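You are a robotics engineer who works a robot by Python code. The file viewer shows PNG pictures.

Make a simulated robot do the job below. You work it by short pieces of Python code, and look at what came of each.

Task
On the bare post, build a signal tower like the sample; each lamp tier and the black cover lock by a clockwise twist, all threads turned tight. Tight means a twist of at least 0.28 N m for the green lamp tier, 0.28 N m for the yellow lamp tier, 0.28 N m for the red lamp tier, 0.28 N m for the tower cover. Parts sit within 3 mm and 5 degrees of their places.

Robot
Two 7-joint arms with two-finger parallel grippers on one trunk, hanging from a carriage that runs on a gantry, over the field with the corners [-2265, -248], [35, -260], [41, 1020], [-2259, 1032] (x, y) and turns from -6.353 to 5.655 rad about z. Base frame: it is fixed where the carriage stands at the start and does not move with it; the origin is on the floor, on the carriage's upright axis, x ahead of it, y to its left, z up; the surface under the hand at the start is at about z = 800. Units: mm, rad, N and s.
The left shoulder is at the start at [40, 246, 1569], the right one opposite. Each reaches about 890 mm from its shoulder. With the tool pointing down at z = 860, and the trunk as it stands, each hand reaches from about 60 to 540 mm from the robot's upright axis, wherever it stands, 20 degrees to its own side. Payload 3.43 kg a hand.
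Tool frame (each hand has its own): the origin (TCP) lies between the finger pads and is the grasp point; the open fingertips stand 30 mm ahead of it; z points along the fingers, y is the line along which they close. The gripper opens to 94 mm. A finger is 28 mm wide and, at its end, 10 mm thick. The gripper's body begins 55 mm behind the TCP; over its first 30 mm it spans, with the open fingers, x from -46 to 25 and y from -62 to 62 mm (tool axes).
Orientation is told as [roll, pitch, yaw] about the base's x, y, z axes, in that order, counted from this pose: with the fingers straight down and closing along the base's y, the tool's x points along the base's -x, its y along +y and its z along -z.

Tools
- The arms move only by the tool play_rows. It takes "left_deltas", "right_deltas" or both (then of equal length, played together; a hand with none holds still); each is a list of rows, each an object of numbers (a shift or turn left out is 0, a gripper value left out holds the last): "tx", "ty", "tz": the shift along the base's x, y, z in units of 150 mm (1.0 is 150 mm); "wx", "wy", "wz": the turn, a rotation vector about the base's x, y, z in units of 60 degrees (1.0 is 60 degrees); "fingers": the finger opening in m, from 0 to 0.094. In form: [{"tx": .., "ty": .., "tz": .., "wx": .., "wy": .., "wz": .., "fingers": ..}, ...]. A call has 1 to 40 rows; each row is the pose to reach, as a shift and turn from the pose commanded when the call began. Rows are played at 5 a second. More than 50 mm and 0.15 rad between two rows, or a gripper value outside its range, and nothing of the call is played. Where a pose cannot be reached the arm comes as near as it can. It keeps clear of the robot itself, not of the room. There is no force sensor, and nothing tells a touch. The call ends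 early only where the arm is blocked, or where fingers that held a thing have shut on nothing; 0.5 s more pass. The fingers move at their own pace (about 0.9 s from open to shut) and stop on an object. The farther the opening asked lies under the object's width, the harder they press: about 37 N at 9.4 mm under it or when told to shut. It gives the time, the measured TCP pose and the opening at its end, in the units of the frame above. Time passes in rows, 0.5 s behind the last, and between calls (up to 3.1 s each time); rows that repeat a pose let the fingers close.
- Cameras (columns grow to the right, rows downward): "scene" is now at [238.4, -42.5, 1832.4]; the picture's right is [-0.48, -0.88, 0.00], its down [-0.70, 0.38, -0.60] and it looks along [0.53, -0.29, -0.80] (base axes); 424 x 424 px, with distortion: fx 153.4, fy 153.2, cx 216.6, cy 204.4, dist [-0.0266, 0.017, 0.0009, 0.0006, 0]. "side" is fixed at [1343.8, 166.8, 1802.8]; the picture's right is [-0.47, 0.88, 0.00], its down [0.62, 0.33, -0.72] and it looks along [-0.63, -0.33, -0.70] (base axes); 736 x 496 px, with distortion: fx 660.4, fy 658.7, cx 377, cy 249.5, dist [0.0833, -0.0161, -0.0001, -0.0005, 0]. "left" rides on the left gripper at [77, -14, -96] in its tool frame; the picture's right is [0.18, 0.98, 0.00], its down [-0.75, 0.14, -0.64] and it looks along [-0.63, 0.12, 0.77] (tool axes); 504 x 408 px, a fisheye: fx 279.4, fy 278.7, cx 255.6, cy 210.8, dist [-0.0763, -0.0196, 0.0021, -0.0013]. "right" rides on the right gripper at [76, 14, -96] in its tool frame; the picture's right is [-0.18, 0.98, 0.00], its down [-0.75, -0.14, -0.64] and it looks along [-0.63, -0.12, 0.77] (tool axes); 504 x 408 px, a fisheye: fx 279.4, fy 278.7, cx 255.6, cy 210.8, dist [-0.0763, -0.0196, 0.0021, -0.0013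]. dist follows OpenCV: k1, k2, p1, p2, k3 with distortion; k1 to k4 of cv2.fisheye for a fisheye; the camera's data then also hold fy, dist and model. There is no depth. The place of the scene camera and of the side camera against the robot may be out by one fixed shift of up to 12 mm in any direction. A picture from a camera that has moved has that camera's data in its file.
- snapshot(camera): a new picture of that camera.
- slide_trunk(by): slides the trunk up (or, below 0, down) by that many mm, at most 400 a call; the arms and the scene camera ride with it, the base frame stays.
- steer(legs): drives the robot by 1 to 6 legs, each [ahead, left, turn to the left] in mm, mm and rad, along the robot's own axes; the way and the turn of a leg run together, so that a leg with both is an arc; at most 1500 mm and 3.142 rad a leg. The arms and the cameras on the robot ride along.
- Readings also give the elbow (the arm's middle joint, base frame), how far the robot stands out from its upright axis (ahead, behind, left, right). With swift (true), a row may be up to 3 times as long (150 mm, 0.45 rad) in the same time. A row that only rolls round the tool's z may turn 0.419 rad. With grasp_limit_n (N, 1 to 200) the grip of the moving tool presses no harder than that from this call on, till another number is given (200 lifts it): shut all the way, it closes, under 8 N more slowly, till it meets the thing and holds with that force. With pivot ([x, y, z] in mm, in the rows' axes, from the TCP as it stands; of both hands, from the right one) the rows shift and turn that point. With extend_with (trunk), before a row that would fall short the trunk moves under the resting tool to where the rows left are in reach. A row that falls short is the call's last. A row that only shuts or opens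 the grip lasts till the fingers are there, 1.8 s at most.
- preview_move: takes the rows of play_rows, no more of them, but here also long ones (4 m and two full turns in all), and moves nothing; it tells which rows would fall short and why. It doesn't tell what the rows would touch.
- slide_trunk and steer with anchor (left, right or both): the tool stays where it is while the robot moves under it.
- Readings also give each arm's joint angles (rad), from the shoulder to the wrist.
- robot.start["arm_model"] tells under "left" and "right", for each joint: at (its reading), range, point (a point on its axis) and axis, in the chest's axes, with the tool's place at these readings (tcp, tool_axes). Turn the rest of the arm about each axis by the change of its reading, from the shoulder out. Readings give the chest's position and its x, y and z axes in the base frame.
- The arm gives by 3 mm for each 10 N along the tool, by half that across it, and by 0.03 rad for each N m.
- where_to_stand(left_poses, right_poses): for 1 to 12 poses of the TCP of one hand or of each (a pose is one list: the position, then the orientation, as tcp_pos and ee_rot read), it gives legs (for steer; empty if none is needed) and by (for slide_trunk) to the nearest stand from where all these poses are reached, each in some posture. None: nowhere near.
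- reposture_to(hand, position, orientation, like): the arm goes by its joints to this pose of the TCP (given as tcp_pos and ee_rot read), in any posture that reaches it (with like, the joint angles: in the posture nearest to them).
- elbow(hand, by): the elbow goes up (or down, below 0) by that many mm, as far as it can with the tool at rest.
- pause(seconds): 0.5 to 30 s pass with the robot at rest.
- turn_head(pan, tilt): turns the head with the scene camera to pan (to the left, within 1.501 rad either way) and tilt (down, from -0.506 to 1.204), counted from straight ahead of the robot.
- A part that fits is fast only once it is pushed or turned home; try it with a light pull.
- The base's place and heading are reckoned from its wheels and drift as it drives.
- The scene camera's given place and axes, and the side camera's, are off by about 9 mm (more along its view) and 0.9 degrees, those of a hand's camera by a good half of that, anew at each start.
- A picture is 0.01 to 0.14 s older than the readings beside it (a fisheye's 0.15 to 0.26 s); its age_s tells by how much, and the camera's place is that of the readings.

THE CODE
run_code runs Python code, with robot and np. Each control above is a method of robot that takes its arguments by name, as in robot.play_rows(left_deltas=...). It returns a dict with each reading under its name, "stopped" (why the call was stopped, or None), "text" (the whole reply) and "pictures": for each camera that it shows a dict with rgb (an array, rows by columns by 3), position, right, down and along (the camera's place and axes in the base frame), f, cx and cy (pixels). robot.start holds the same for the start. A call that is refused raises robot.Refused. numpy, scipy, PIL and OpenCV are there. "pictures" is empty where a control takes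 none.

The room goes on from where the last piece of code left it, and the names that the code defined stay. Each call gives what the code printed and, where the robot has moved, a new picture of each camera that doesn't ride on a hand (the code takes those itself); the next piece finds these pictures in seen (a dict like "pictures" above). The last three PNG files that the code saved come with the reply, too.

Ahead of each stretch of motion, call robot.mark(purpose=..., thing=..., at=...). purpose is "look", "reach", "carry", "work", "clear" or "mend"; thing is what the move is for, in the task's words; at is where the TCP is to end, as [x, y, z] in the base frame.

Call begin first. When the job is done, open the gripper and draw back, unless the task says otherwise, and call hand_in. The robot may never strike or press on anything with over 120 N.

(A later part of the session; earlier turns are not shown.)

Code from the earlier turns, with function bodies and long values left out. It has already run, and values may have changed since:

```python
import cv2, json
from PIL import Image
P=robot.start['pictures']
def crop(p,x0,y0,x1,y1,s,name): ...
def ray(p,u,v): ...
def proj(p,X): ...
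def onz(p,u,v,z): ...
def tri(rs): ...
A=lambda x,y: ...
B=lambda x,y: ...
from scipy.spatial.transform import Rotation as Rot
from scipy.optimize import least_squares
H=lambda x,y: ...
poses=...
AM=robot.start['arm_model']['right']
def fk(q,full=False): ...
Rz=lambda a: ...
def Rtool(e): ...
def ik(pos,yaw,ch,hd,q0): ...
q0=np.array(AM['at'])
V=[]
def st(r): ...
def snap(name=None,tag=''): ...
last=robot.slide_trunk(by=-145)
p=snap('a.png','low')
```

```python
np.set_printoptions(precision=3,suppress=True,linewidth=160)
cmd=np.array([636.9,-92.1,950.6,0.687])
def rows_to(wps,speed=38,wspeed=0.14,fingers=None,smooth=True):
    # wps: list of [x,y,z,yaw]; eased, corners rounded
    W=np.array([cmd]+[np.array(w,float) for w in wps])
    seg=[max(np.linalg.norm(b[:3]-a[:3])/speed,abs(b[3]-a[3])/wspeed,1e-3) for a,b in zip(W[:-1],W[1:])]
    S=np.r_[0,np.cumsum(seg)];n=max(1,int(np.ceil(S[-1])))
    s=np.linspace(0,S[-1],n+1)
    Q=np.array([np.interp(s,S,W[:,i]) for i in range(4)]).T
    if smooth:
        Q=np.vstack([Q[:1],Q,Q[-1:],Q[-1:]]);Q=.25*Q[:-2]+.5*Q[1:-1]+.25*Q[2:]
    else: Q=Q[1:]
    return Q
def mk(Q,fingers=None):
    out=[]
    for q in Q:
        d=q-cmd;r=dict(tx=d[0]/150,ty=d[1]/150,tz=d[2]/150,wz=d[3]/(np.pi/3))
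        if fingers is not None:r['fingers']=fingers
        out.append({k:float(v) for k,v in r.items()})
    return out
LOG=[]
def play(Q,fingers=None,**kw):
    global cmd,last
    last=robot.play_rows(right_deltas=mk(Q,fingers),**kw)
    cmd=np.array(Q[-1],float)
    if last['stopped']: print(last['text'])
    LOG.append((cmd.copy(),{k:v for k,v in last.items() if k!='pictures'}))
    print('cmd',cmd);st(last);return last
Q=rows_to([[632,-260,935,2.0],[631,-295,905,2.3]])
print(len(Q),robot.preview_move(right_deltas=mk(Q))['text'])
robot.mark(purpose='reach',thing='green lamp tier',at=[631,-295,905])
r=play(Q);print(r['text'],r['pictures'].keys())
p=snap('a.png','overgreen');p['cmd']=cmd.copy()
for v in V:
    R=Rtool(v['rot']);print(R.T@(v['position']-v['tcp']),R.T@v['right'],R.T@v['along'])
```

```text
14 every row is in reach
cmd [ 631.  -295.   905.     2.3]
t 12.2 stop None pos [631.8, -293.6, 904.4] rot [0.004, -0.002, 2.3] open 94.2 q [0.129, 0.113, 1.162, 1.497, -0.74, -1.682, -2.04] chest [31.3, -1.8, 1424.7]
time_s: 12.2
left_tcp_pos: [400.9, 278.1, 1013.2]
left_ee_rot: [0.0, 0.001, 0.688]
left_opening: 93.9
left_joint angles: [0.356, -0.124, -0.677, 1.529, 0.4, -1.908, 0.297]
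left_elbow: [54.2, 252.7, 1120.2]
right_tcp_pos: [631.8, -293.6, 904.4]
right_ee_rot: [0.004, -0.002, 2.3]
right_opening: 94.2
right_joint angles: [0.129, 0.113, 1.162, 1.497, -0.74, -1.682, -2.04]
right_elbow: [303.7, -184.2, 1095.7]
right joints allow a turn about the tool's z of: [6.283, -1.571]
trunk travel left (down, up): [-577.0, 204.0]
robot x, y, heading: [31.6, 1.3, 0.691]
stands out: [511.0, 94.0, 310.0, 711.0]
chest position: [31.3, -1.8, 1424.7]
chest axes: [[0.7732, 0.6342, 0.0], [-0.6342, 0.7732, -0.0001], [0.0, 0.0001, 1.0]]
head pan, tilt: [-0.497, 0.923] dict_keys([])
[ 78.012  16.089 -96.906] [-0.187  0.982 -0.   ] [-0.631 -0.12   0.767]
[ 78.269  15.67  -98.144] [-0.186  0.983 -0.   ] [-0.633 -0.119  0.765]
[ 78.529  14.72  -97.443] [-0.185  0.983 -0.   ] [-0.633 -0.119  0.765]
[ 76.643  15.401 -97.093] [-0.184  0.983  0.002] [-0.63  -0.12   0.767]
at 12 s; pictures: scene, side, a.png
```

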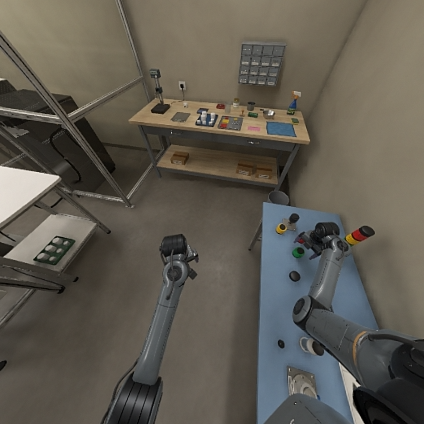

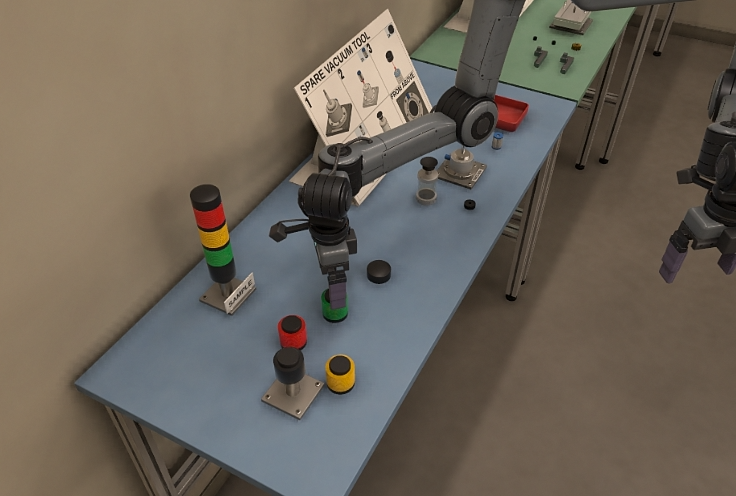

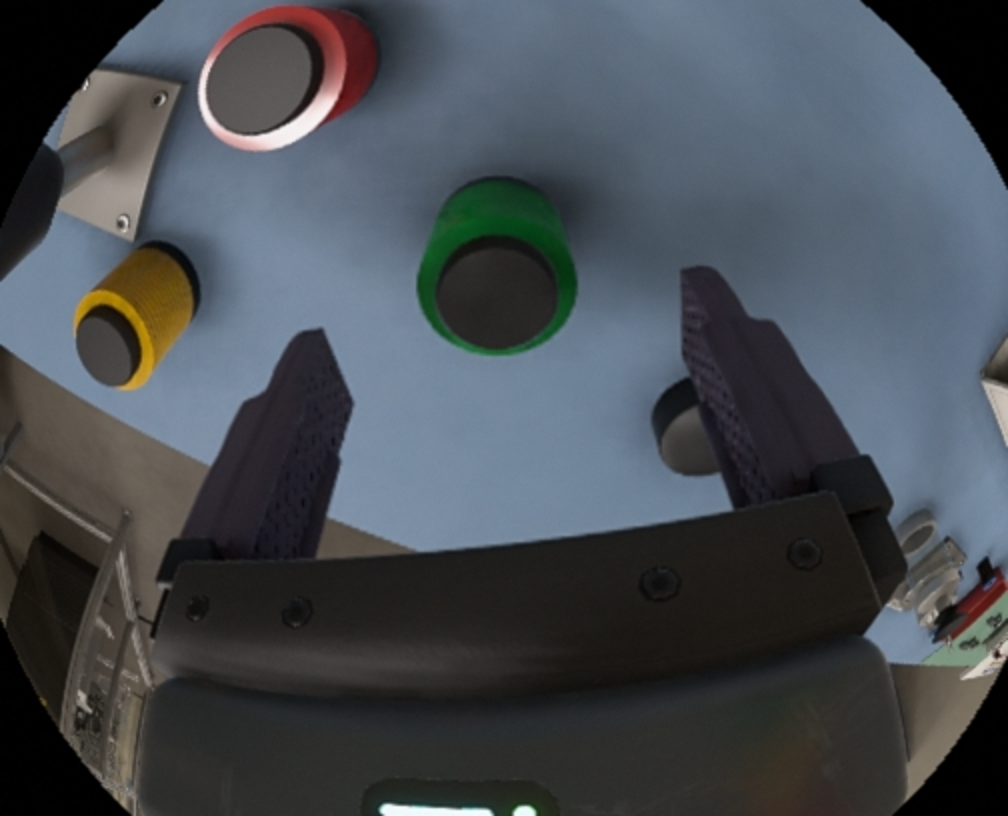

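```python
from scipy.ndimage import map_coordinates,gaussian_filter
v0=dict(P['right']);v0['tcp']=np.array(robot.start['right_tcp_pos']);v0['rot']=np.array(robot.start['right_ee_rot']);v0['tag']='start'
VV={v['tag']:v for v in [v0]+V}
Rc=np.mean([Rtool(v['rot']).T@np.array([v['right'],v['down'],v['along']]).T for v in VV.values()],0)
u_,_,w_=np.linalg.svd(Rc);Rc0=u_@w_
tc0=np.mean([Rtool(v['rot']).T@(v['position']-v['tcp']) for v in VV.values()],0);print(tc0)
D=np.array(v0['dist'])
def fish(C):
    r=np.hypot(C[:,0],C[:,1])+1e-9;th=np.arctan2(r,C[:,2]);t2=th*th
    td=th*(1+t2*(D[0]+t2*(D[1]+t2*(D[2]+t2*D[3]))))
    return np.c_[279.4*td*C[:,0]/r+255.6,278.7*td*C[:,1]/r+210.8]
par={'ct':np.zeros(3),'cr':np.zeros(3),'green':np.array([630.4,-295.8]),'red':np.array([728.2,-330.7]),'yellow':np.array([768.,-207]),'cover':np.array([498.,-268]),'post':np.array([820.,-268]),
 'z0':np.array([797.]),'tier':np.array([25.,18,6,48,54]),'pz':np.array([50.,98]),'cv':np.array([25.,20]),
 's1':np.array([790.7,-300,803]),'s2':np.array([790.7,-240,803]),'s3':np.array([850.7,-240,803]),'s4':np.array([850.7,-300,803])}
pri={'ct':(np.zeros(3),3.5),'cr':(np.zeros(3),0.007)}
def addview(k,s=0.6,sr=0.0015):
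    par['vt'+k]=np.zeros(3);par['vr'+k]=np.zeros(3);pri['vt'+k]=(np.zeros(3),s);pri['vr'+k]=(np.zeros(3),sr)
for k in VV: addview(k,2 if k in('start','stand') else .7,0.003 if k in('start','stand') else .0015)
def toolpose(pr,k):
    v=VV[k];return v['tcp']+pr['vt'+k],Rot.from_rotvec(pr['vr'+k]).as_matrix()@Rtool(v['rot'])
def cam(pr,k):
    T,R=toolpose(pr,k)
    return T+R@(tc0+pr['ct']),R@Rot.from_rotvec(pr['cr']).as_matrix()@Rc0
def pj(c,X): return fish((np.atleast_2d(X)-c[0])@c[1])
def feat(pr,n):
    if n in('s1','s2','s3','s4'): return pr[n]
    if n=='post': return np.r_[pr[n],pr['z0']+pr['pz'][1]+pr['tier'][4]-pr['tier'][3]]
    if n=='cover': return np.r_[pr[n],pr['z0']+pr['cv'][1]]
    return np.r_[pr[n],pr['z0']+pr['tier'][4]]
clicks=[('start','red',703,486),('start','cover',769,242),
('stand','green',660,361),('stand','red',604,456),('stand','s1',623,468),('stand','s2',680,467),('stand','s4',614,509),('stand','cover',706,189),
('stand2','green',240,59),('stand2','red',162,170),('stand2','yellow',281,262),('stand2','post',165,332),('stand2','s1',200,229),('stand2','s3',241,313),
('low','green',110,97),('low','red',42,255),('low','yellow',188,383),('low','post',66,474),('low','s1',104,318),('low','s3',167,421),
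('overgreen','green',497,299),('overgreen','red',258,79),('overgreen','yellow',103,350),('overgreen','s1',160,99),('overgreen','s2',123,222)]
def solve(resf,keys=None,loss='soft_l1',show=True):
    keys=keys or list(par)
    x0=np.concatenate([par[k] for k in keys]);ix=np.r_[0,np.cumsum([len(par[k]) for k in keys])]
    def un(x):
        d=dict(par);d.update({k:x[ix[i]:ix[i+1]] for i,k in enumerate(keys)});return d
    def f(x):
        pr=un(x);return np.concatenate([resf(pr)]+[(pr[k]-pri[k][0])/pri[k][1] for k in keys if k in pri]+[(x-x0)/100])
    r=least_squares(f,x0,x_scale='jac');par.update(un(r.x))
    sd=np.sqrt(np.diag(np.linalg.inv(r.jac.T@r.jac)))
    if show:
        for i,k in enumerate(keys): print(k,par[k],'+-',sd[ix[i]:ix[i+1]])
    return r
def rclick(pr,only=False):
    cs={k:cam(pr,k) for k in VV}
    return np.concatenate([(pj(cs[k],feat(pr,n))[0]-H(x,y))/(0.5 if n[0]=='s' else 1) for k,n,x,y in clicks if not only or n[0]=='s'])
r=solve(rclick);print(rclick(par))
```

```text
[ 77.791  15.036 -97.337]
ct [-1.672  0.554  0.048] +- [1.349 1.671 3.489]
cr [-0.005 -0.007 -0.003] +- [0.004 0.004 0.004]
green [ 633.303 -292.082] +- [1.162 1.072]
red [ 730.409 -324.932] +- [1.132 1.225]
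yellow [ 766.982 -201.846] +- [1.186 1.182]
cover [ 505.635 -260.329] +- [5.707 6.626]
post [ 825.922 -265.867] +- [4.845 2.804]
z0 [796.367] +- [58.025]
tier [25.    18.     6.    47.839 56.429] +- [100.    100.    100.     70.738  58.006]
pz [50.    98.161] +- [100.     70.738]
cv [25.    16.938] +- [100.    58.73]
s1 [ 792.403 -294.469  808.391] +- [1.189 1.215 3.993]
s2 [ 791.818 -234.333  810.13 ] +- [2.715 2.53  5.266]
s3 [ 855.131 -233.167  808.492] +- [3.973 1.905 5.383]
s4 [ 854.334 -296.077  808.348] +- [74.878 17.861 63.943]
vtstart [-0.072  0.419  0.283] +- [1.83  1.692 1.79 ]
vrstart [ 0. -0.  0.] +- [0.003 0.003 0.003]
vtstand [0.369 0.552 0.641] +- [1.684 1.55  1.741]
vrstand [ 0.001 -0.001  0.001] +- [0.003 0.003 0.003]
vtstand2 [ 0.078 -0.286  0.203] +- [0.638 0.611 0.673]
vrstand2 [-0.001 -0.     0.   ] +- [0.001 0.001 0.001]
vtlow [-0.029  0.146 -0.152] +- [0.635 0.628 0.631]
vrlow [0. 0. 0.] +- [0.001 0.001 0.001]
vtovergreen [-0.086  0.019 -0.165] +- [0.694 0.695 0.651]
vrovergreen [-0.  0. -0.] +- [0.001 0.001 0.001]
[-0.023  0.107  0.229 -0.098 -0.44  -0.302  0.491 -0.624 -0.063  0.371  0.366  0.363 -0.    -0.001 -0.211  0.069 -0.617 -0.313  0.139 -0.069 -0.029 -0.193
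 -0.011 -0.011 -0.544  0.109  0.213  0.164 -0.579 -0.167  0.14   0.365  0.576 -0.322  0.01   0.007  0.418  0.042 -0.182 -0.113 -0.366  0.559  0.054 -0.286
 -0.323 -0.319  0.315  0.163  0.189 -0.131]
at 12 s; pictures: none, as the robot has not moved
```

```python
# object profile: list of (radius,z) per ring, in world frame (or tool frame when held)
def prof(pr,n):
    R,r,hb,Hh,Hs=pr['tier'];z0=pr['z0'][0]
    if n=='post':
        a,b=pr['pz'];return pr[n],[(R,z0+a),None,(R,z0+b),(r,z0+b),(r,z0+b+Hs-Hh)]
    if n=='cover': return pr[n],[(pr['cv'][0],z0),None,(pr['cv'][0],z0+pr['cv'][1]),None,None]
    if n[0]=='T': z0=z0+pr['pz'][1]+int(n[1])*Hh;n='post'
    return pr[n],[(R,z0),(R,z0+hb),(R,z0+Hh),(r,z0+Hh),(r,z0+Hs)]
def mpts(pr,n,S):
    c,pf=prof(pr,n);pf=np.array([x if x else (0,0) for x in pf])
    a=pf[S[:,0].astype(int)];b=pf[S[:,1].astype(int)];m=a+(b-a)*S[:,2:3]
    return np.c_[c[0]+m[:,0]*np.cos(S[:,3]),c[1]+m[:,0]*np.sin(S[:,3]),m[:,1]]
def solids(pr,names):
    out=[]
    for n in names:
        c,pf=prof(pr,n);out.append((c,pf[0][0],pf[0][1],pf[2][1]))
        if pf[3]: out.append((c,pf[3][0],pf[3][1],pf[4][1]))
    return out
def samples(pr,k,n,names):
    C=cam(pr,k);c,pf=prof(pr,n);S=[]
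    for i,x in enumerate(pf):
        if x: S+=[(i,i,0,a) for a in np.arange(0,2*np.pi,np.pi/24)]
    d=C[0][:2]-c;L=np.linalg.norm(d)
    if L>pf[0][0]:
        a0=np.arctan2(d[1],d[0]);da=np.arccos(pf[0][0]/L)
        S+=[(0,2,t,a0+s*da) for t in np.linspace(.2,.9,8) for s in(-1,1)]
    S=np.array(S,float);X=mpts(pr,n,S);ok=np.ones(len(S),bool)
    dd=C[0]-X;dd/=np.linalg.norm(dd,axis=1)[:,None]
    Y=X[:,None]+dd[:,None]*np.r_[np.arange(.5,10,.5),np.arange(10,150,2)][None,:,None]
    for cc,rr,za,zb in solids(pr,names):
        ok&=~((np.linalg.norm(Y[...,:2]-cc,axis=2)<rr-.02)&(Y[...,2]>za)&(Y[...,2]<zb)).any(1)
    uv=pj(C,X);m=VV[k].get('mask',MASK)
    ok&=(uv[:,0]>4)&(uv[:,0]<499)&(uv[:,1]>4)&(uv[:,1]<403)
    ok&=m[np.clip(uv[:,1].astype(int),0,407),np.clip(uv[:,0].astype(int),0,503)]>0
    return S[ok]
def mkmask(poly):
    M=np.zeros((408,504),np.uint8);cv2.circle(M,(256,211),262,1,-1)
    cv2.fillPoly(M,[(np.array(poly)/2).astype(np.int32)],0);return cv2.erode(M,np.ones((7,7),np.uint8))
MASK=mkmask([(140,816),(160,545),(240,402),(300,328),(325,325),(356,400),(322,555),(728,508),(680,355),(680,265),(715,265),(778,320),(890,480),(910,816)])
SEE={'start':['red','cover'],'stand':['red','green','cover'],'stand2':['red','green','yellow','post'],'low':['red','green','yellow','post'],'overgreen':['red','green','yellow','cover','post']}
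def findedge(img,uv,nn,w):
    t=np.arange(-w-.5,w+.51,.25);Pp=uv[:,None]+nn[:,None]*t[None,:,None];tt=np.c_[-nn[:,1],nn[:,0]]
    I=np.mean([np.stack([map_coordinates(img[...,c],[Pp[...,1]+o*tt[:,1:2],Pp[...,0]+o*tt[:,0:1]],order=3,mode='nearest') for c in range(3)],-1) for o in(-1,0,1)],0)
    G=np.linalg.norm(I[:,4:]-I[:,:-4],axis=2);j=G.argmax(1);g=G.max(1)
    ok=(j>0)&(j<G.shape[1]-1)&(g>6)
    return uv+nn*t[2:-2][j][:,None],ok
def edges(w,views=None):
    E=[]
    for k in views or SEE:
        names=SEE[k];img=gaussian_filter(VV[k]['rgb'].astype(float),(.5,.5,0));C=cam(par,k)
        for n in names:
            S=samples(par,k,n,names)
            if not len(S): continue
            uv=pj(C,mpts(par,n,S));S2=S.copy();ring=S[:,0]==S[:,1];S2[ring,3]+=.01;S2[~ring,2]+=.01
            t=pj(C,mpts(par,n,S2))-uv;t/=np.linalg.norm(t,axis=1)[:,None];nn=np.c_[t[:,1],-t[:,0]]
            e,ok=findedge(img,uv,nn,w)
            dm=np.linalg.norm(uv[:,None]-uv[None],axis=2);other=(S[:,0][:,None]!=S[:,0][None])&ring[:,None]&ring[None]
            ok&=~((dm<2.6)&other).any(1)
            if ok.any():E.append((k,n,S[ok],e[ok],nn[ok]))
    return E
def rob(r,c=.5): return np.sign(r)*c*np.sqrt(np.log1p((r/c)**2))
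def redge(pr,E):
    cs={k:cam(pr,k) for k in set(e[0] for e in E)}
    return np.concatenate([((pj(cs[k],mpts(pr,n,S))-e)*nn).sum(1) for k,n,S,e,nn in E])
def draw(k,name,box=(0,0,504,408),s=2,E=None,extra=None):
    im=np.array(Image.fromarray(VV[k]['rgb']).crop(box).resize(((box[2]-box[0])*s,(box[3]-box[1])*s),Image.BICUBIC))
    def dots(uv,col):
        for u,v in uv: cv2.circle(im,(int(round((u+.5-box[0])*s-.5)),int(round((v+.5-box[1])*s-.5))),1,col,-1)
    for n in SEE[k]:
        S=samples(par,k,n,SEE[k])
        if len(S):dots(pj(cam(par,k),mpts(par,n,S)),(255,0,255))
    for e in E or []:
        if e[0]==k: dots(e[3],(0,255,255))
    if extra is not None: dots(extra,(255,255,255))
    Image.fromarray(im).save(name)
for w in(4,3,2):
    E=edges(w);r=solve(lambda pr:np.r_[rob(redge(pr,E))/.7,rclick(pr,True)],show=w==2);print(np.median(abs(redge(par,E))))
draw('overgreen','a.png',(0,0,380,250),3,E);draw('low','b.png',(0,0,200,270),4,E)
```

```text
0.24046223761986157
0.2144164887083772
ct [-1.375 -0.257 -0.007] +- [0.836 0.868 3.488]
cr [-0.007 -0.01  -0.004] +- [0.002 0.002 0.003]
green [ 633.499 -291.823] +- [0.715 0.695]
red [ 730.337 -324.873] +- [0.759 0.774]
yellow [ 767.101 -201.373] +- [0.694 0.684]
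cover [ 502.794 -264.19 ] +- [0.81  0.888]
post [ 825.538 -263.7  ] +- [0.897 0.859]
z0 [799.205] +- [3.644]
tier [24.868 18.318 -0.005 47.76  54.975] +- [  0.095   0.09  100.      0.715   0.733]
pz [50.857 99.793] +- [1.081 0.838]
cv [24.382 20.337] +- [0.143 0.49 ]
s1 [ 793.607 -294.036  807.166] +- [1.081 0.895 3.744]
s2 [ 794.223 -232.383  807.399] +- [2.343 2.114 4.754]
s3 [ 858.512 -233.323  805.386] +- [3.564 1.623 5.022]
s4 [ 854.162 -295.239  808.389] +- [74.995 18.21  63.686]
vtstart [-0.279 -0.045 -1.602] +- [1.483 1.5   1.279]
vrstart [-0.001 -0.     0.002] +- [0.003 0.003 0.002]
vtstand [-0.391  0.076 -0.746] +- [1.27  1.3   1.219]
vrstand [-0.001 -0.002  0.004] +- [0.003 0.002 0.002]
vtstand2 [ 0.104 -0.076  0.415] +- [0.56  0.551 0.585]
vrstand2 [-0.001 -0.     0.001] +- [0.001 0.001 0.001]
vtlow [ 0.028  0.089 -0.846] +- [0.556 0.544 0.496]
vrlow [0.    0.002 0.003] +- [0.001 0.001 0.001]
vtovergreen [-0.05  -0.018  0.719] +- [0.693 0.693 0.512]
vrovergreen [ 0.001  0.001 -0.006] +- [0.001 0.001 0.001]
0.22103983408363304
at 12 s; pictures: a.png, b.png
```

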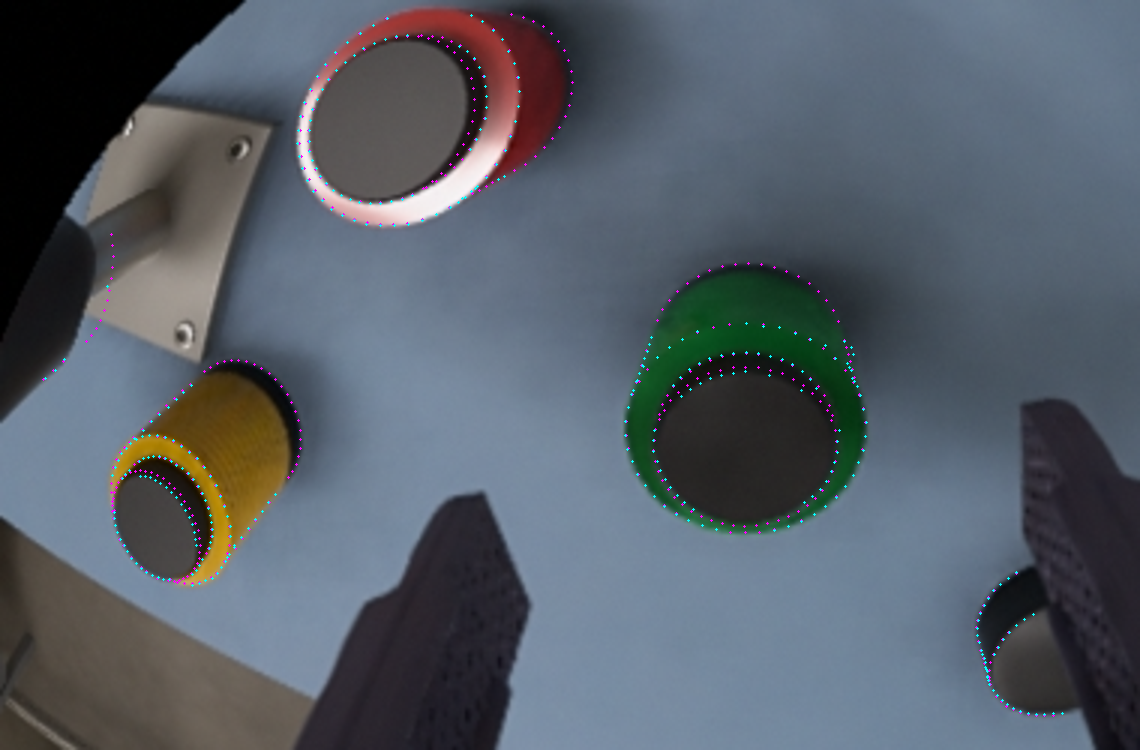

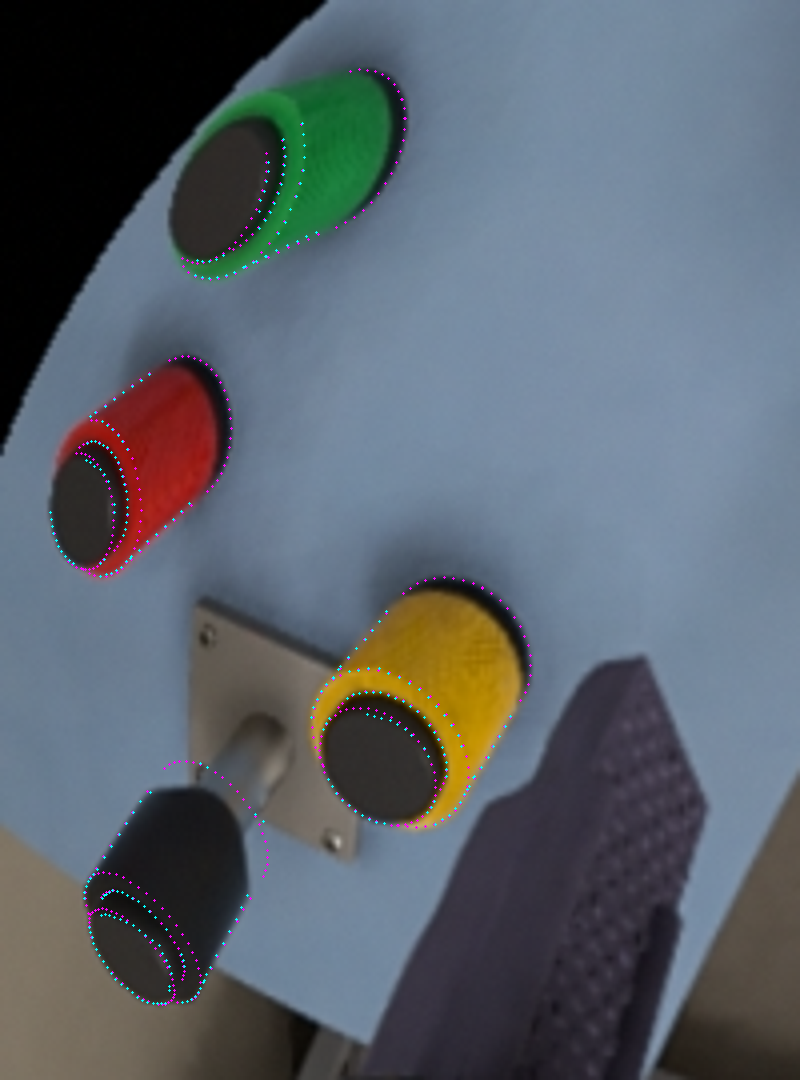

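```python
old=VV['overgreen'];p=snap(None,'overgreen');VV['overgreen']=p;print(p['tcp'],p['rot'],np.abs(p['rgb'].astype(int)-old['rgb']).mean())
par['tier']=np.array([25,18.2,6,48,56.]);par['pz']=np.array([60.,100])
pri['z0']=(np.array([800.]),3.)
for w in(3,2,1.5):
    E=edges(w);r=solve(lambda pr:np.r_[rob(redge(pr,E))/.7,rclick(pr,True)],show=w==1.5);print(np.median(abs(redge(par,E))))
T,R=toolpose(par,'overgreen')
tips=np.array([[x,y,z] for x in(-14,0,14) for y in(-47,47) for z in(30,15,0,-15)])
draw('overgreen','a.png',(0,0,400,290),3,E,extra=pj(cam(par,'overgreen'),T+tips@R.T));draw('low','b.png',(0,0,200,270),4,E)
```

```text
[ 631.8 -293.6  904.4] [ 0.004 -0.002  2.3  ] 1.1261671335200747
0.21032048893927185
0.21447166456390965
ct [-1.678 -0.646 -0.535] +- [0.817 0.822 2.344]
cr [-0.008 -0.009 -0.004] +- [0.002 0.002 0.003]
green [ 633.514 -291.619] +- [0.684 0.683]
red [ 730.424 -324.643] +- [0.748 0.753]
yellow [ 767.061 -201.193] +- [0.687 0.678]
cover [ 502.684 -263.999] +- [0.797 0.872]
post [ 825.485 -263.442] +- [0.879 0.838]
z0 [799.609] +- [2.31]
tier [24.877 18.386  8.054 47.808 54.823] +- [0.089 0.083 0.257 0.256 0.279]
pz [63.599 99.727] +- [0.704 0.539]
cv [24.396 20.325] +- [0.14  0.414]
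s1 [ 793.732 -293.815  807.298] +- [1.075 0.876 2.48 ]
s2 [ 794.842 -231.689  806.84 ] +- [2.35  2.103 3.862]
s3 [ 858.328 -233.028  805.633] +- [3.538 1.604 4.159]
s4 [ 854.057 -294.925  808.356] +- [74.897 18.318 63.733]
vtstart [-0.439 -0.158 -1.612] +- [1.47  1.49  1.209]
vrstart [-0.001 -0.001  0.003] +- [0.003 0.002 0.002]
vtstand [-0.442  0.024 -0.804] +- [1.259 1.288 1.04 ]
vrstand [-0.001 -0.002  0.005] +- [0.003 0.002 0.002]
vtstand2 [ 0.232 -0.097  0.363] +- [0.556 0.548 0.571]
vrstand2 [-0.001 -0.     0.001] +- [0.001 0.001 0.001]
vtlow [-0.07   0.132 -0.952] +- [0.552 0.539 0.483]
vrlow [-0.     0.002  0.003] +- [0.001 0.001 0.001]
vtovergreen [-0.053 -0.019  0.907] +- [0.693 0.692 0.5  ]
vrovergreen [ 0.001  0.001 -0.006] +- [0.001 0.001 0.001]
0.22172778273804025
at 12 s; pictures: a.png, b.png
```

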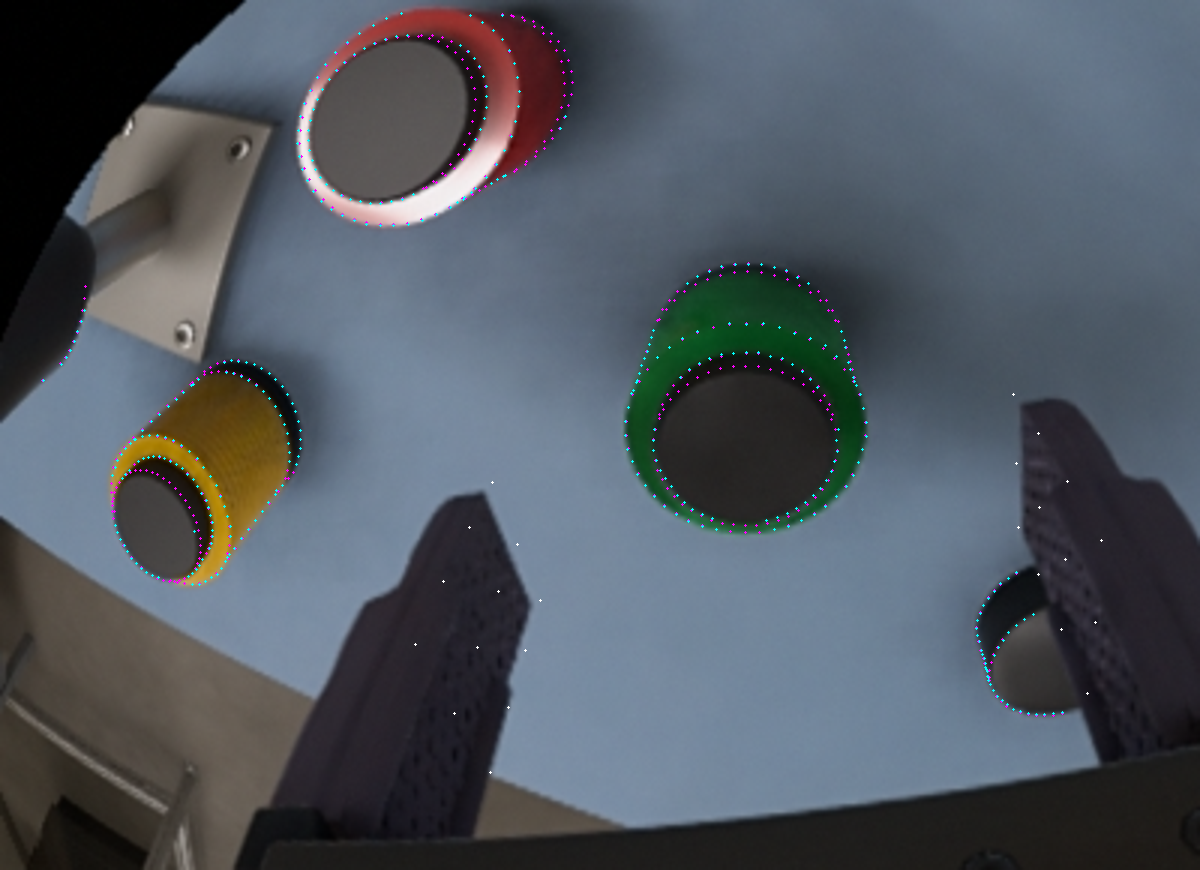

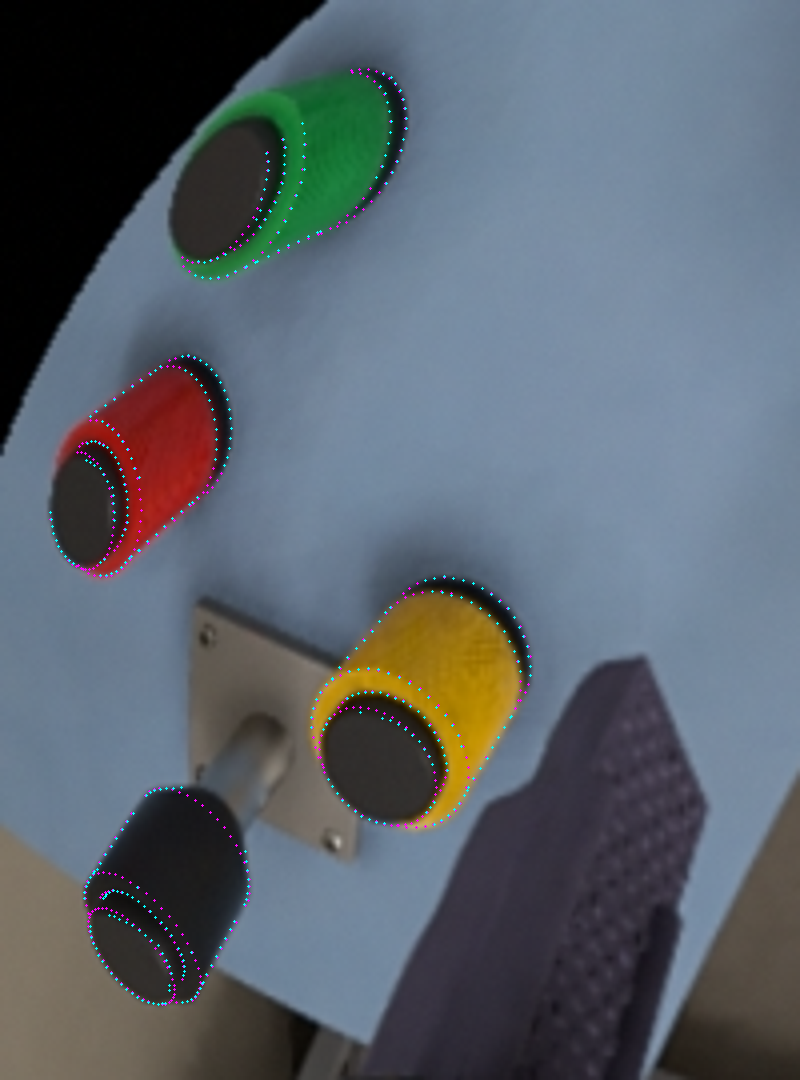

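```python
robot.mark(purpose='reach',thing='green lamp tier',at=[633.5,-291.6,840])
play(rows_to([[632.8,-292.9,840,2.3]],speed=25),fingers=0.075)
play([cmd.copy()],fingers=0.0,grasp_limit_n=20)
p=snap('a.png','gripgreen');VV['gripgreen']=p
```

```text
cmd [ 632.8 -292.9  840.     2.3]
t 13.4 stop None pos [631.5, -291.9, 839.6] rot [0.006, -0.002, 2.3] open 75.1 q [0.03, 0.192, 1.014, 1.295, -0.668, -1.454, -1.972] chest [31.3, -1.8, 1424.7]
cmd [ 632.8 -292.9  840.     2.3]
t 15.2 stop None pos [631.5, -291.4, 840.0] rot [0.004, -0.002, 2.3] open 49.2 q [0.03, 0.19, 1.016, 1.299, -0.668, -1.454, -1.972] chest [31.3, -1.8, 1424.7]
at 15 s; pictures: scene, side, a.png
```

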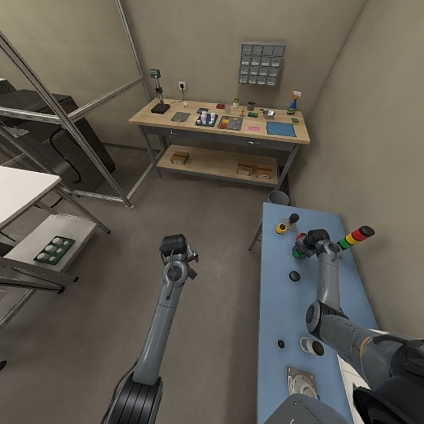

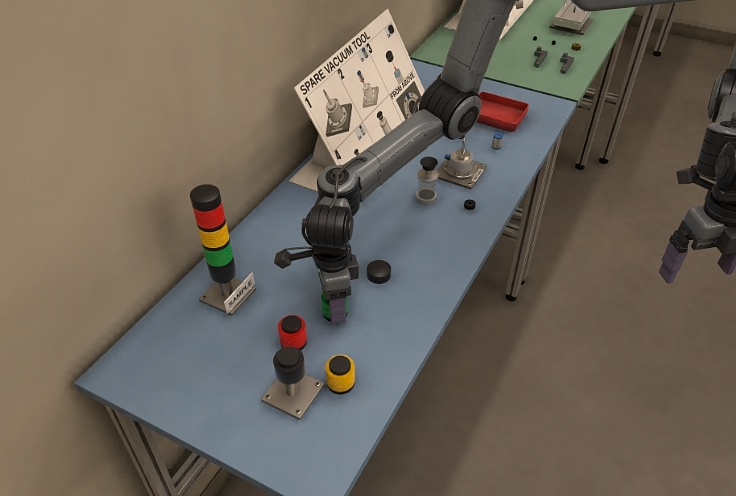

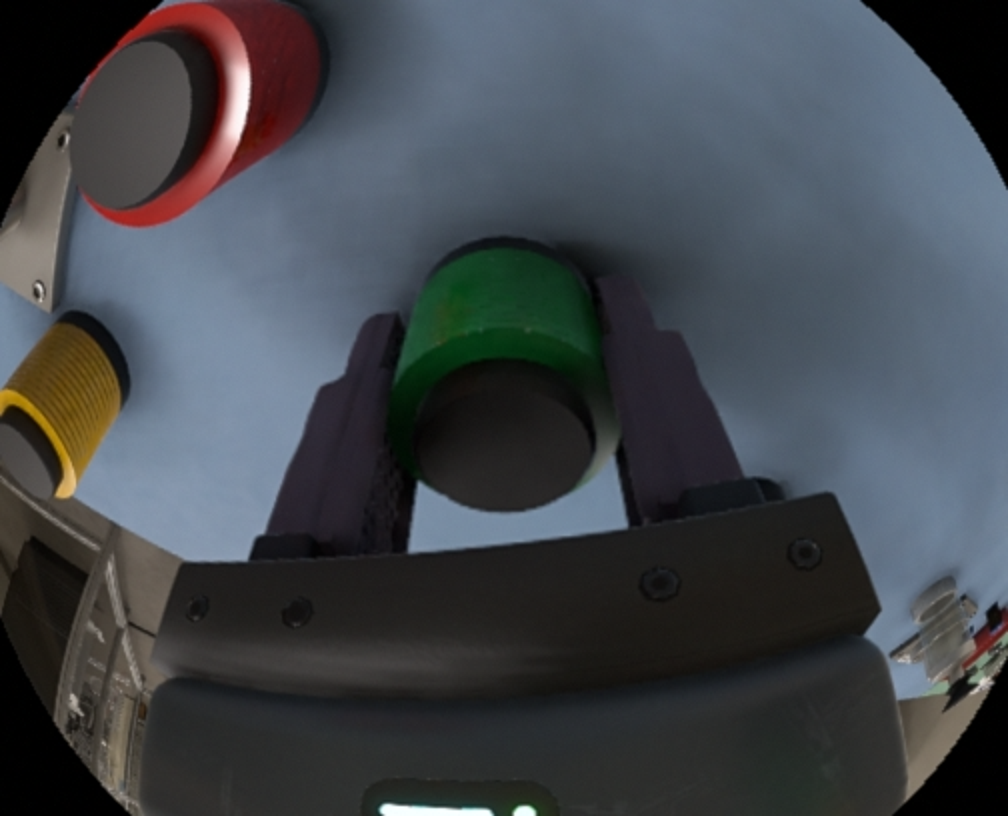

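```python
Q=rows_to([[640,-291,900,2.3],[700,-283,960,2.3],[770,-272,980,2.3],[824.5,-264.5,975,2.3]],speed=35)
print(len(Q),robot.preview_move(right_deltas=mk(Q))['text'])
robot.mark(purpose='carry',thing='green lamp tier',at=[825,-263.5,975])
play(Q)
p=snap('c.png','hovg');VV['hovg']=p
```

```text
10 every row is in reach
cmd [ 824.5 -264.5  975.     2.3]
t 17.6 stop None pos [823.0, -264.7, 974.8] rot [0.0, 0.0, 2.3] open 49.4 q [0.543, 0.599, 0.73, 0.761, -0.552, -1.541, -1.969] chest [31.2, -1.8, 1424.7]
at 18 s; pictures: scene, side, c.png
```

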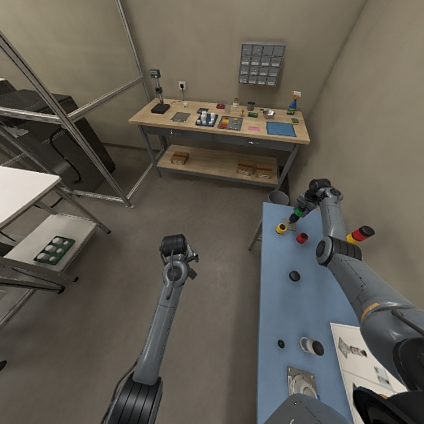

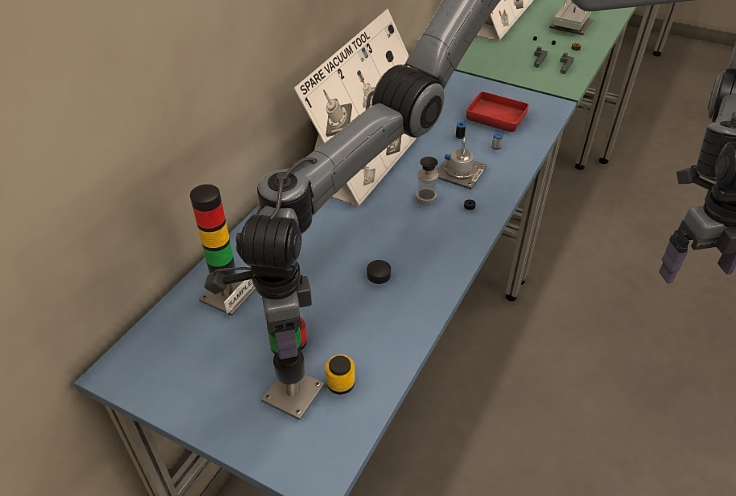

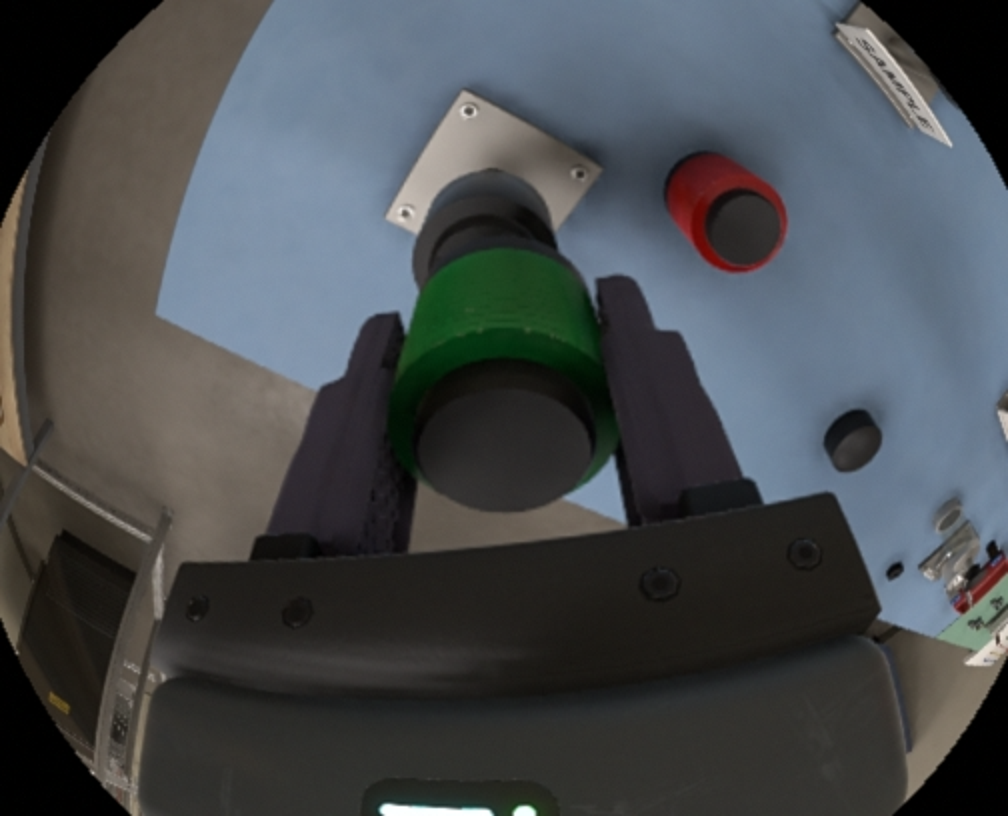

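```python
MASKH=mkmask([(140,816),(160,555),(250,535),(322,380),(360,315),(400,310),(404,345),(386,400),(390,450),(418,490),(412,555),(628,525),(614,450),(620,420),(606,360),(598,300),(595,275),(635,272),(688,330),(762,480),(840,490),(910,816)])
_prof=prof
def prof(pr,n):
    if n[0]=='H':   # held part, upright, bottom centre in world for that view
        R,r,hb,Hh,Hs=pr['tier'];x,y,z0=pr[n]
        if n.startswith('HC'): return pr[n][:2],[(pr['cv'][0],z0),None,(pr['cv'][0],z0+pr['cv'][1]),None,None]
        return pr[n][:2],[(R,z0),(R,z0+hb),(R,z0+Hh),(r,z0+Hh),(r,z0+Hs)]
    return _prof(pr,n)
for k in('gripgreen','hovg'):
    addview(k,.8,.002);VV[k]['mask']=MASKH;par['H'+k]=VV[k]['tcp']+[0.5,-0.5,-40]
for k in ('stand2','low','overgreen','gripgreen','hovg'): pri['vt'+k]=(np.zeros(3),1.);pri['vr'+k]=(np.zeros(3),np.array([.003,.003,.004]))
SEE['gripgreen']=['red','yellow','Hgripgreen'];SEE['hovg']=['red','cover','post','Hhovg']
clicks+=[('gripgreen','s2',39,292),('hovg','s4',469,111),('hovg','s1',580,174),('hovg','s3',406,213)]
solve(lambda pr:rclick(pr,True),['vthovg','vrhovg'])
for w in(4,3,2,1.5):
    E=edges(w,['gripgreen','hovg'])+edges(1.5,['start','stand','stand2','low','overgreen'])
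    r=solve(lambda pr:np.r_[rob(redge(pr,E))/.7,rclick(pr,True),(pr['Hgripgreen'][2]-pr['z0'])/.3],show=w==1.5);print(np.median(abs(redge(par,E))))
for k in('gripgreen','hovg'):
    T,R=toolpose(par,k);print(k,'in tool',R.T@(par['H'+k]-T))
print('need',par['post']-par['Hhovg'][:2],par['z0']+par['pz'][1]-par['Hhovg'][2])
draw('hovg','a.png',(170,30,410,270),5,E);draw('gripgreen','b.png',(0,0,340,270),3,E)
```

```text
vthovg [-3.11  -1.732 -0.73 ] +- [0.508 0.525 0.872]
vrhovg [-0.003  0.005 -0.007] +- [0.003 0.003 0.004]
0.1979162411894696
0.21866997467515853
0.23290351513280702
ct [-1.415 -0.277 -0.557] +- [0.827 0.811 2.328]
cr [-0.008 -0.01  -0.007] +- [0.002 0.002 0.003]
green [ 633.962 -290.806] +- [0.705 0.708]
red [ 731.031 -323.968] +- [0.759 0.75 ]
yellow [ 767.839 -200.322] +- [0.692 0.67 ]
cover [ 502.765 -262.823] +- [0.8   0.882]
post [ 826.432 -262.488] +- [0.792 0.793]
z0 [799.64] +- [2.302]
tier [24.913 18.487  8.339 47.932 54.991] +- [0.078 0.068 0.162 0.203 0.234]
pz [63.655 99.91 ] +- [0.471 0.409]
cv [24.529 19.988] +- [0.121 0.32 ]
s1 [ 794.736 -293.079  807.192] +- [0.861 0.835 2.372]
s2 [ 794.317 -231.75   808.691] +- [1.531 1.513 2.814]
s3 [ 857.605 -231.177  807.544] +- [0.97  0.947 2.448]
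s4 [ 857.318 -293.463  806.527] +- [1.001 1.021 2.806]
vtstart [-0.801 -0.559 -0.707] +- [1.408 1.436 1.217]
vrstart [-0. -0.  0.] +- [0.003 0.002 0.002]
vtstand [-0.536 -0.31   0.116] +- [1.223 1.259 1.022]
vrstand [ 0.    -0.001  0.001] +- [0.003 0.002 0.002]
vtstand2 [0.263 0.045 0.943] +- [0.786 0.782 0.725]
vrstand2 [-0.001 -0.001  0.002] +- [0.002 0.002 0.002]
vtlow [ 0.116  0.316 -0.684] +- [0.765 0.741 0.568]
vrlow [ 0.    -0.     0.003] +- [0.002 0.002 0.002]
vtovergreen [0.821 1.219 1.251] +- [0.6   0.607 0.508]
vrovergreen [ 0.     0.    -0.011] +- [0.002 0.002 0.002]
vtgripgreen [ 1.211 -0.674 -1.54 ] +- [0.602 0.613 0.582]
vrgripgreen [-0.001 -0.     0.003] +- [0.002 0.002 0.002]
Hgripgreen [ 632.642 -292.154  799.774] +- [0.729 0.732 2.311]
vthovg [-2.075 -0.689  0.219] +- [0.699 0.722 0.591]
vrhovg [-0.001  0.002  0.002] +- [0.002 0.002 0.002]
Hhovg [ 820.957 -265.559  936.466] +- [0.809 0.816 2.338]
0.2303763737233645
gripgreen in tool [ 0.054 -0.082 38.686]
hovg in tool [ 0.17   0.004 38.553]
need [5.475 3.071] [-36.916]
at 18 s; pictures: a.png, b.png
```

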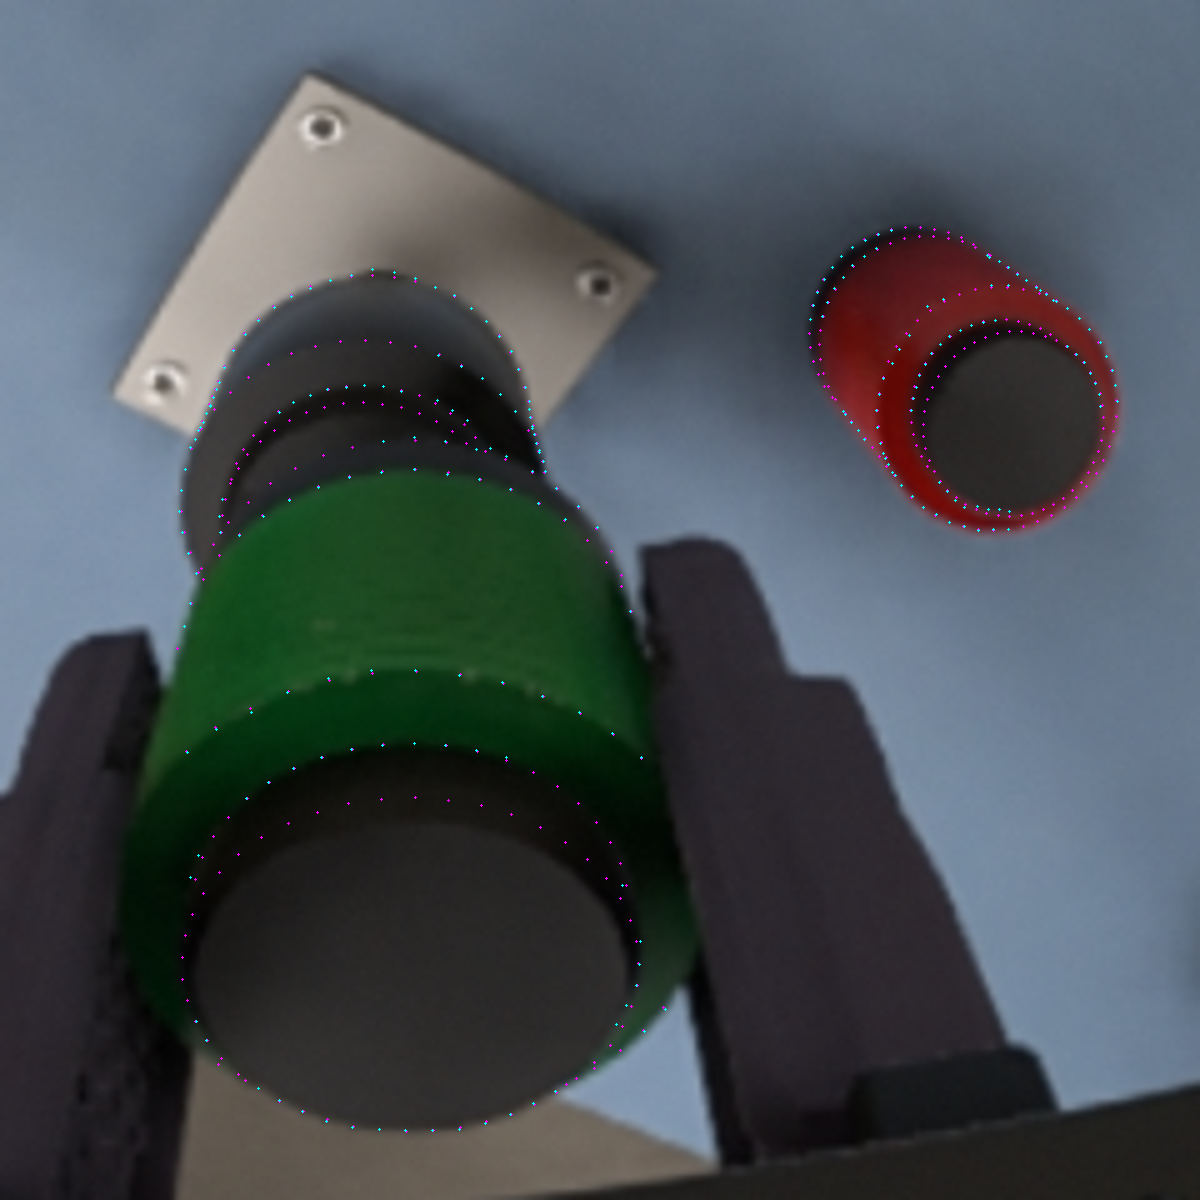

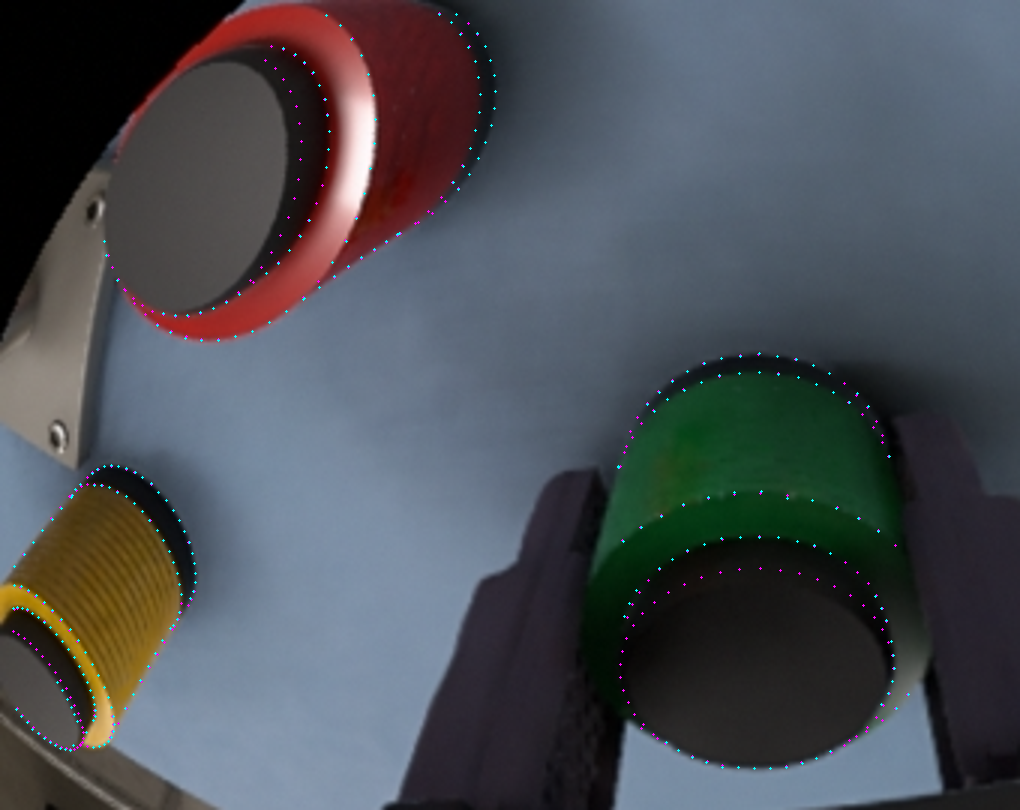

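```python
def locate(k,names,held=None,hz=38.6,mask=None,name='a.png',box=(150,30,410,290),free=[],hw=(0,0)):
    p=snap(None,k);VV[k]=p;p['mask']=MASKH if (held and mask is None) else (MASK if mask is None else mask)
    addview(k,2.,np.array([.003,.003,.006]));SEE[k]=list(names);keys=['vt'+k,'vr'+k]+free
    if held:
        h=held+k;par[h]=p['tcp']+Rtool(p['rot'])@[hw[0],hw[1],hz];SEE[k].append(h);keys.append(h)
    for w in(5,4,3,2,1.5):
        E=edges(w,[k]);solve(lambda pr:rob(redge(pr,E),.5 if w<3 else 1.)/.7,keys,show=False)
    T,R=toolpose(par,k);print(k,'res',np.median(abs(redge(par,E))).round(2),'n',sum(len(e[2]) for e in E),'true tcp',T,'vt',par['vt'+k],'vr',par['vr'+k])
    for f in free: print(f,par[f])
    if held: print(' held',par[h],'in tool',R.T@(par[h]-T),'need',par['post']-par[h][:2])
    draw(k,name,box,4 if box[2]-box[0]<300 else 2,E);return T
robot.mark(purpose='carry',thing='green lamp tier',at=[828,-262,949])
play(rows_to([cmd+[5.2,3.0,-26,0]],speed=14))
locate('nearg',['red','cover','post'],'H')
```

```text
cmd [ 829.7 -261.5  949.     2.3]
t 18.8 stop None pos [826.8, -261.8, 949.3] rot [0.0, 0.003, 2.3] open 49.4 q [0.574, 0.632, 0.648, 0.621, -0.49, -1.428, -1.997] chest [31.3, -1.8, 1424.7]
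nearg res 0.21 n 309 true tcp [ 829.445 -262.221  949.077] vt [ 2.645 -0.421 -0.223] vr [0.002 0.    0.001]
 held [ 829.492 -262.514  910.749] in tool [ 0.196  0.199 38.327] need [-3.059  0.026]
at 19 s; pictures: scene, side, a.png
```

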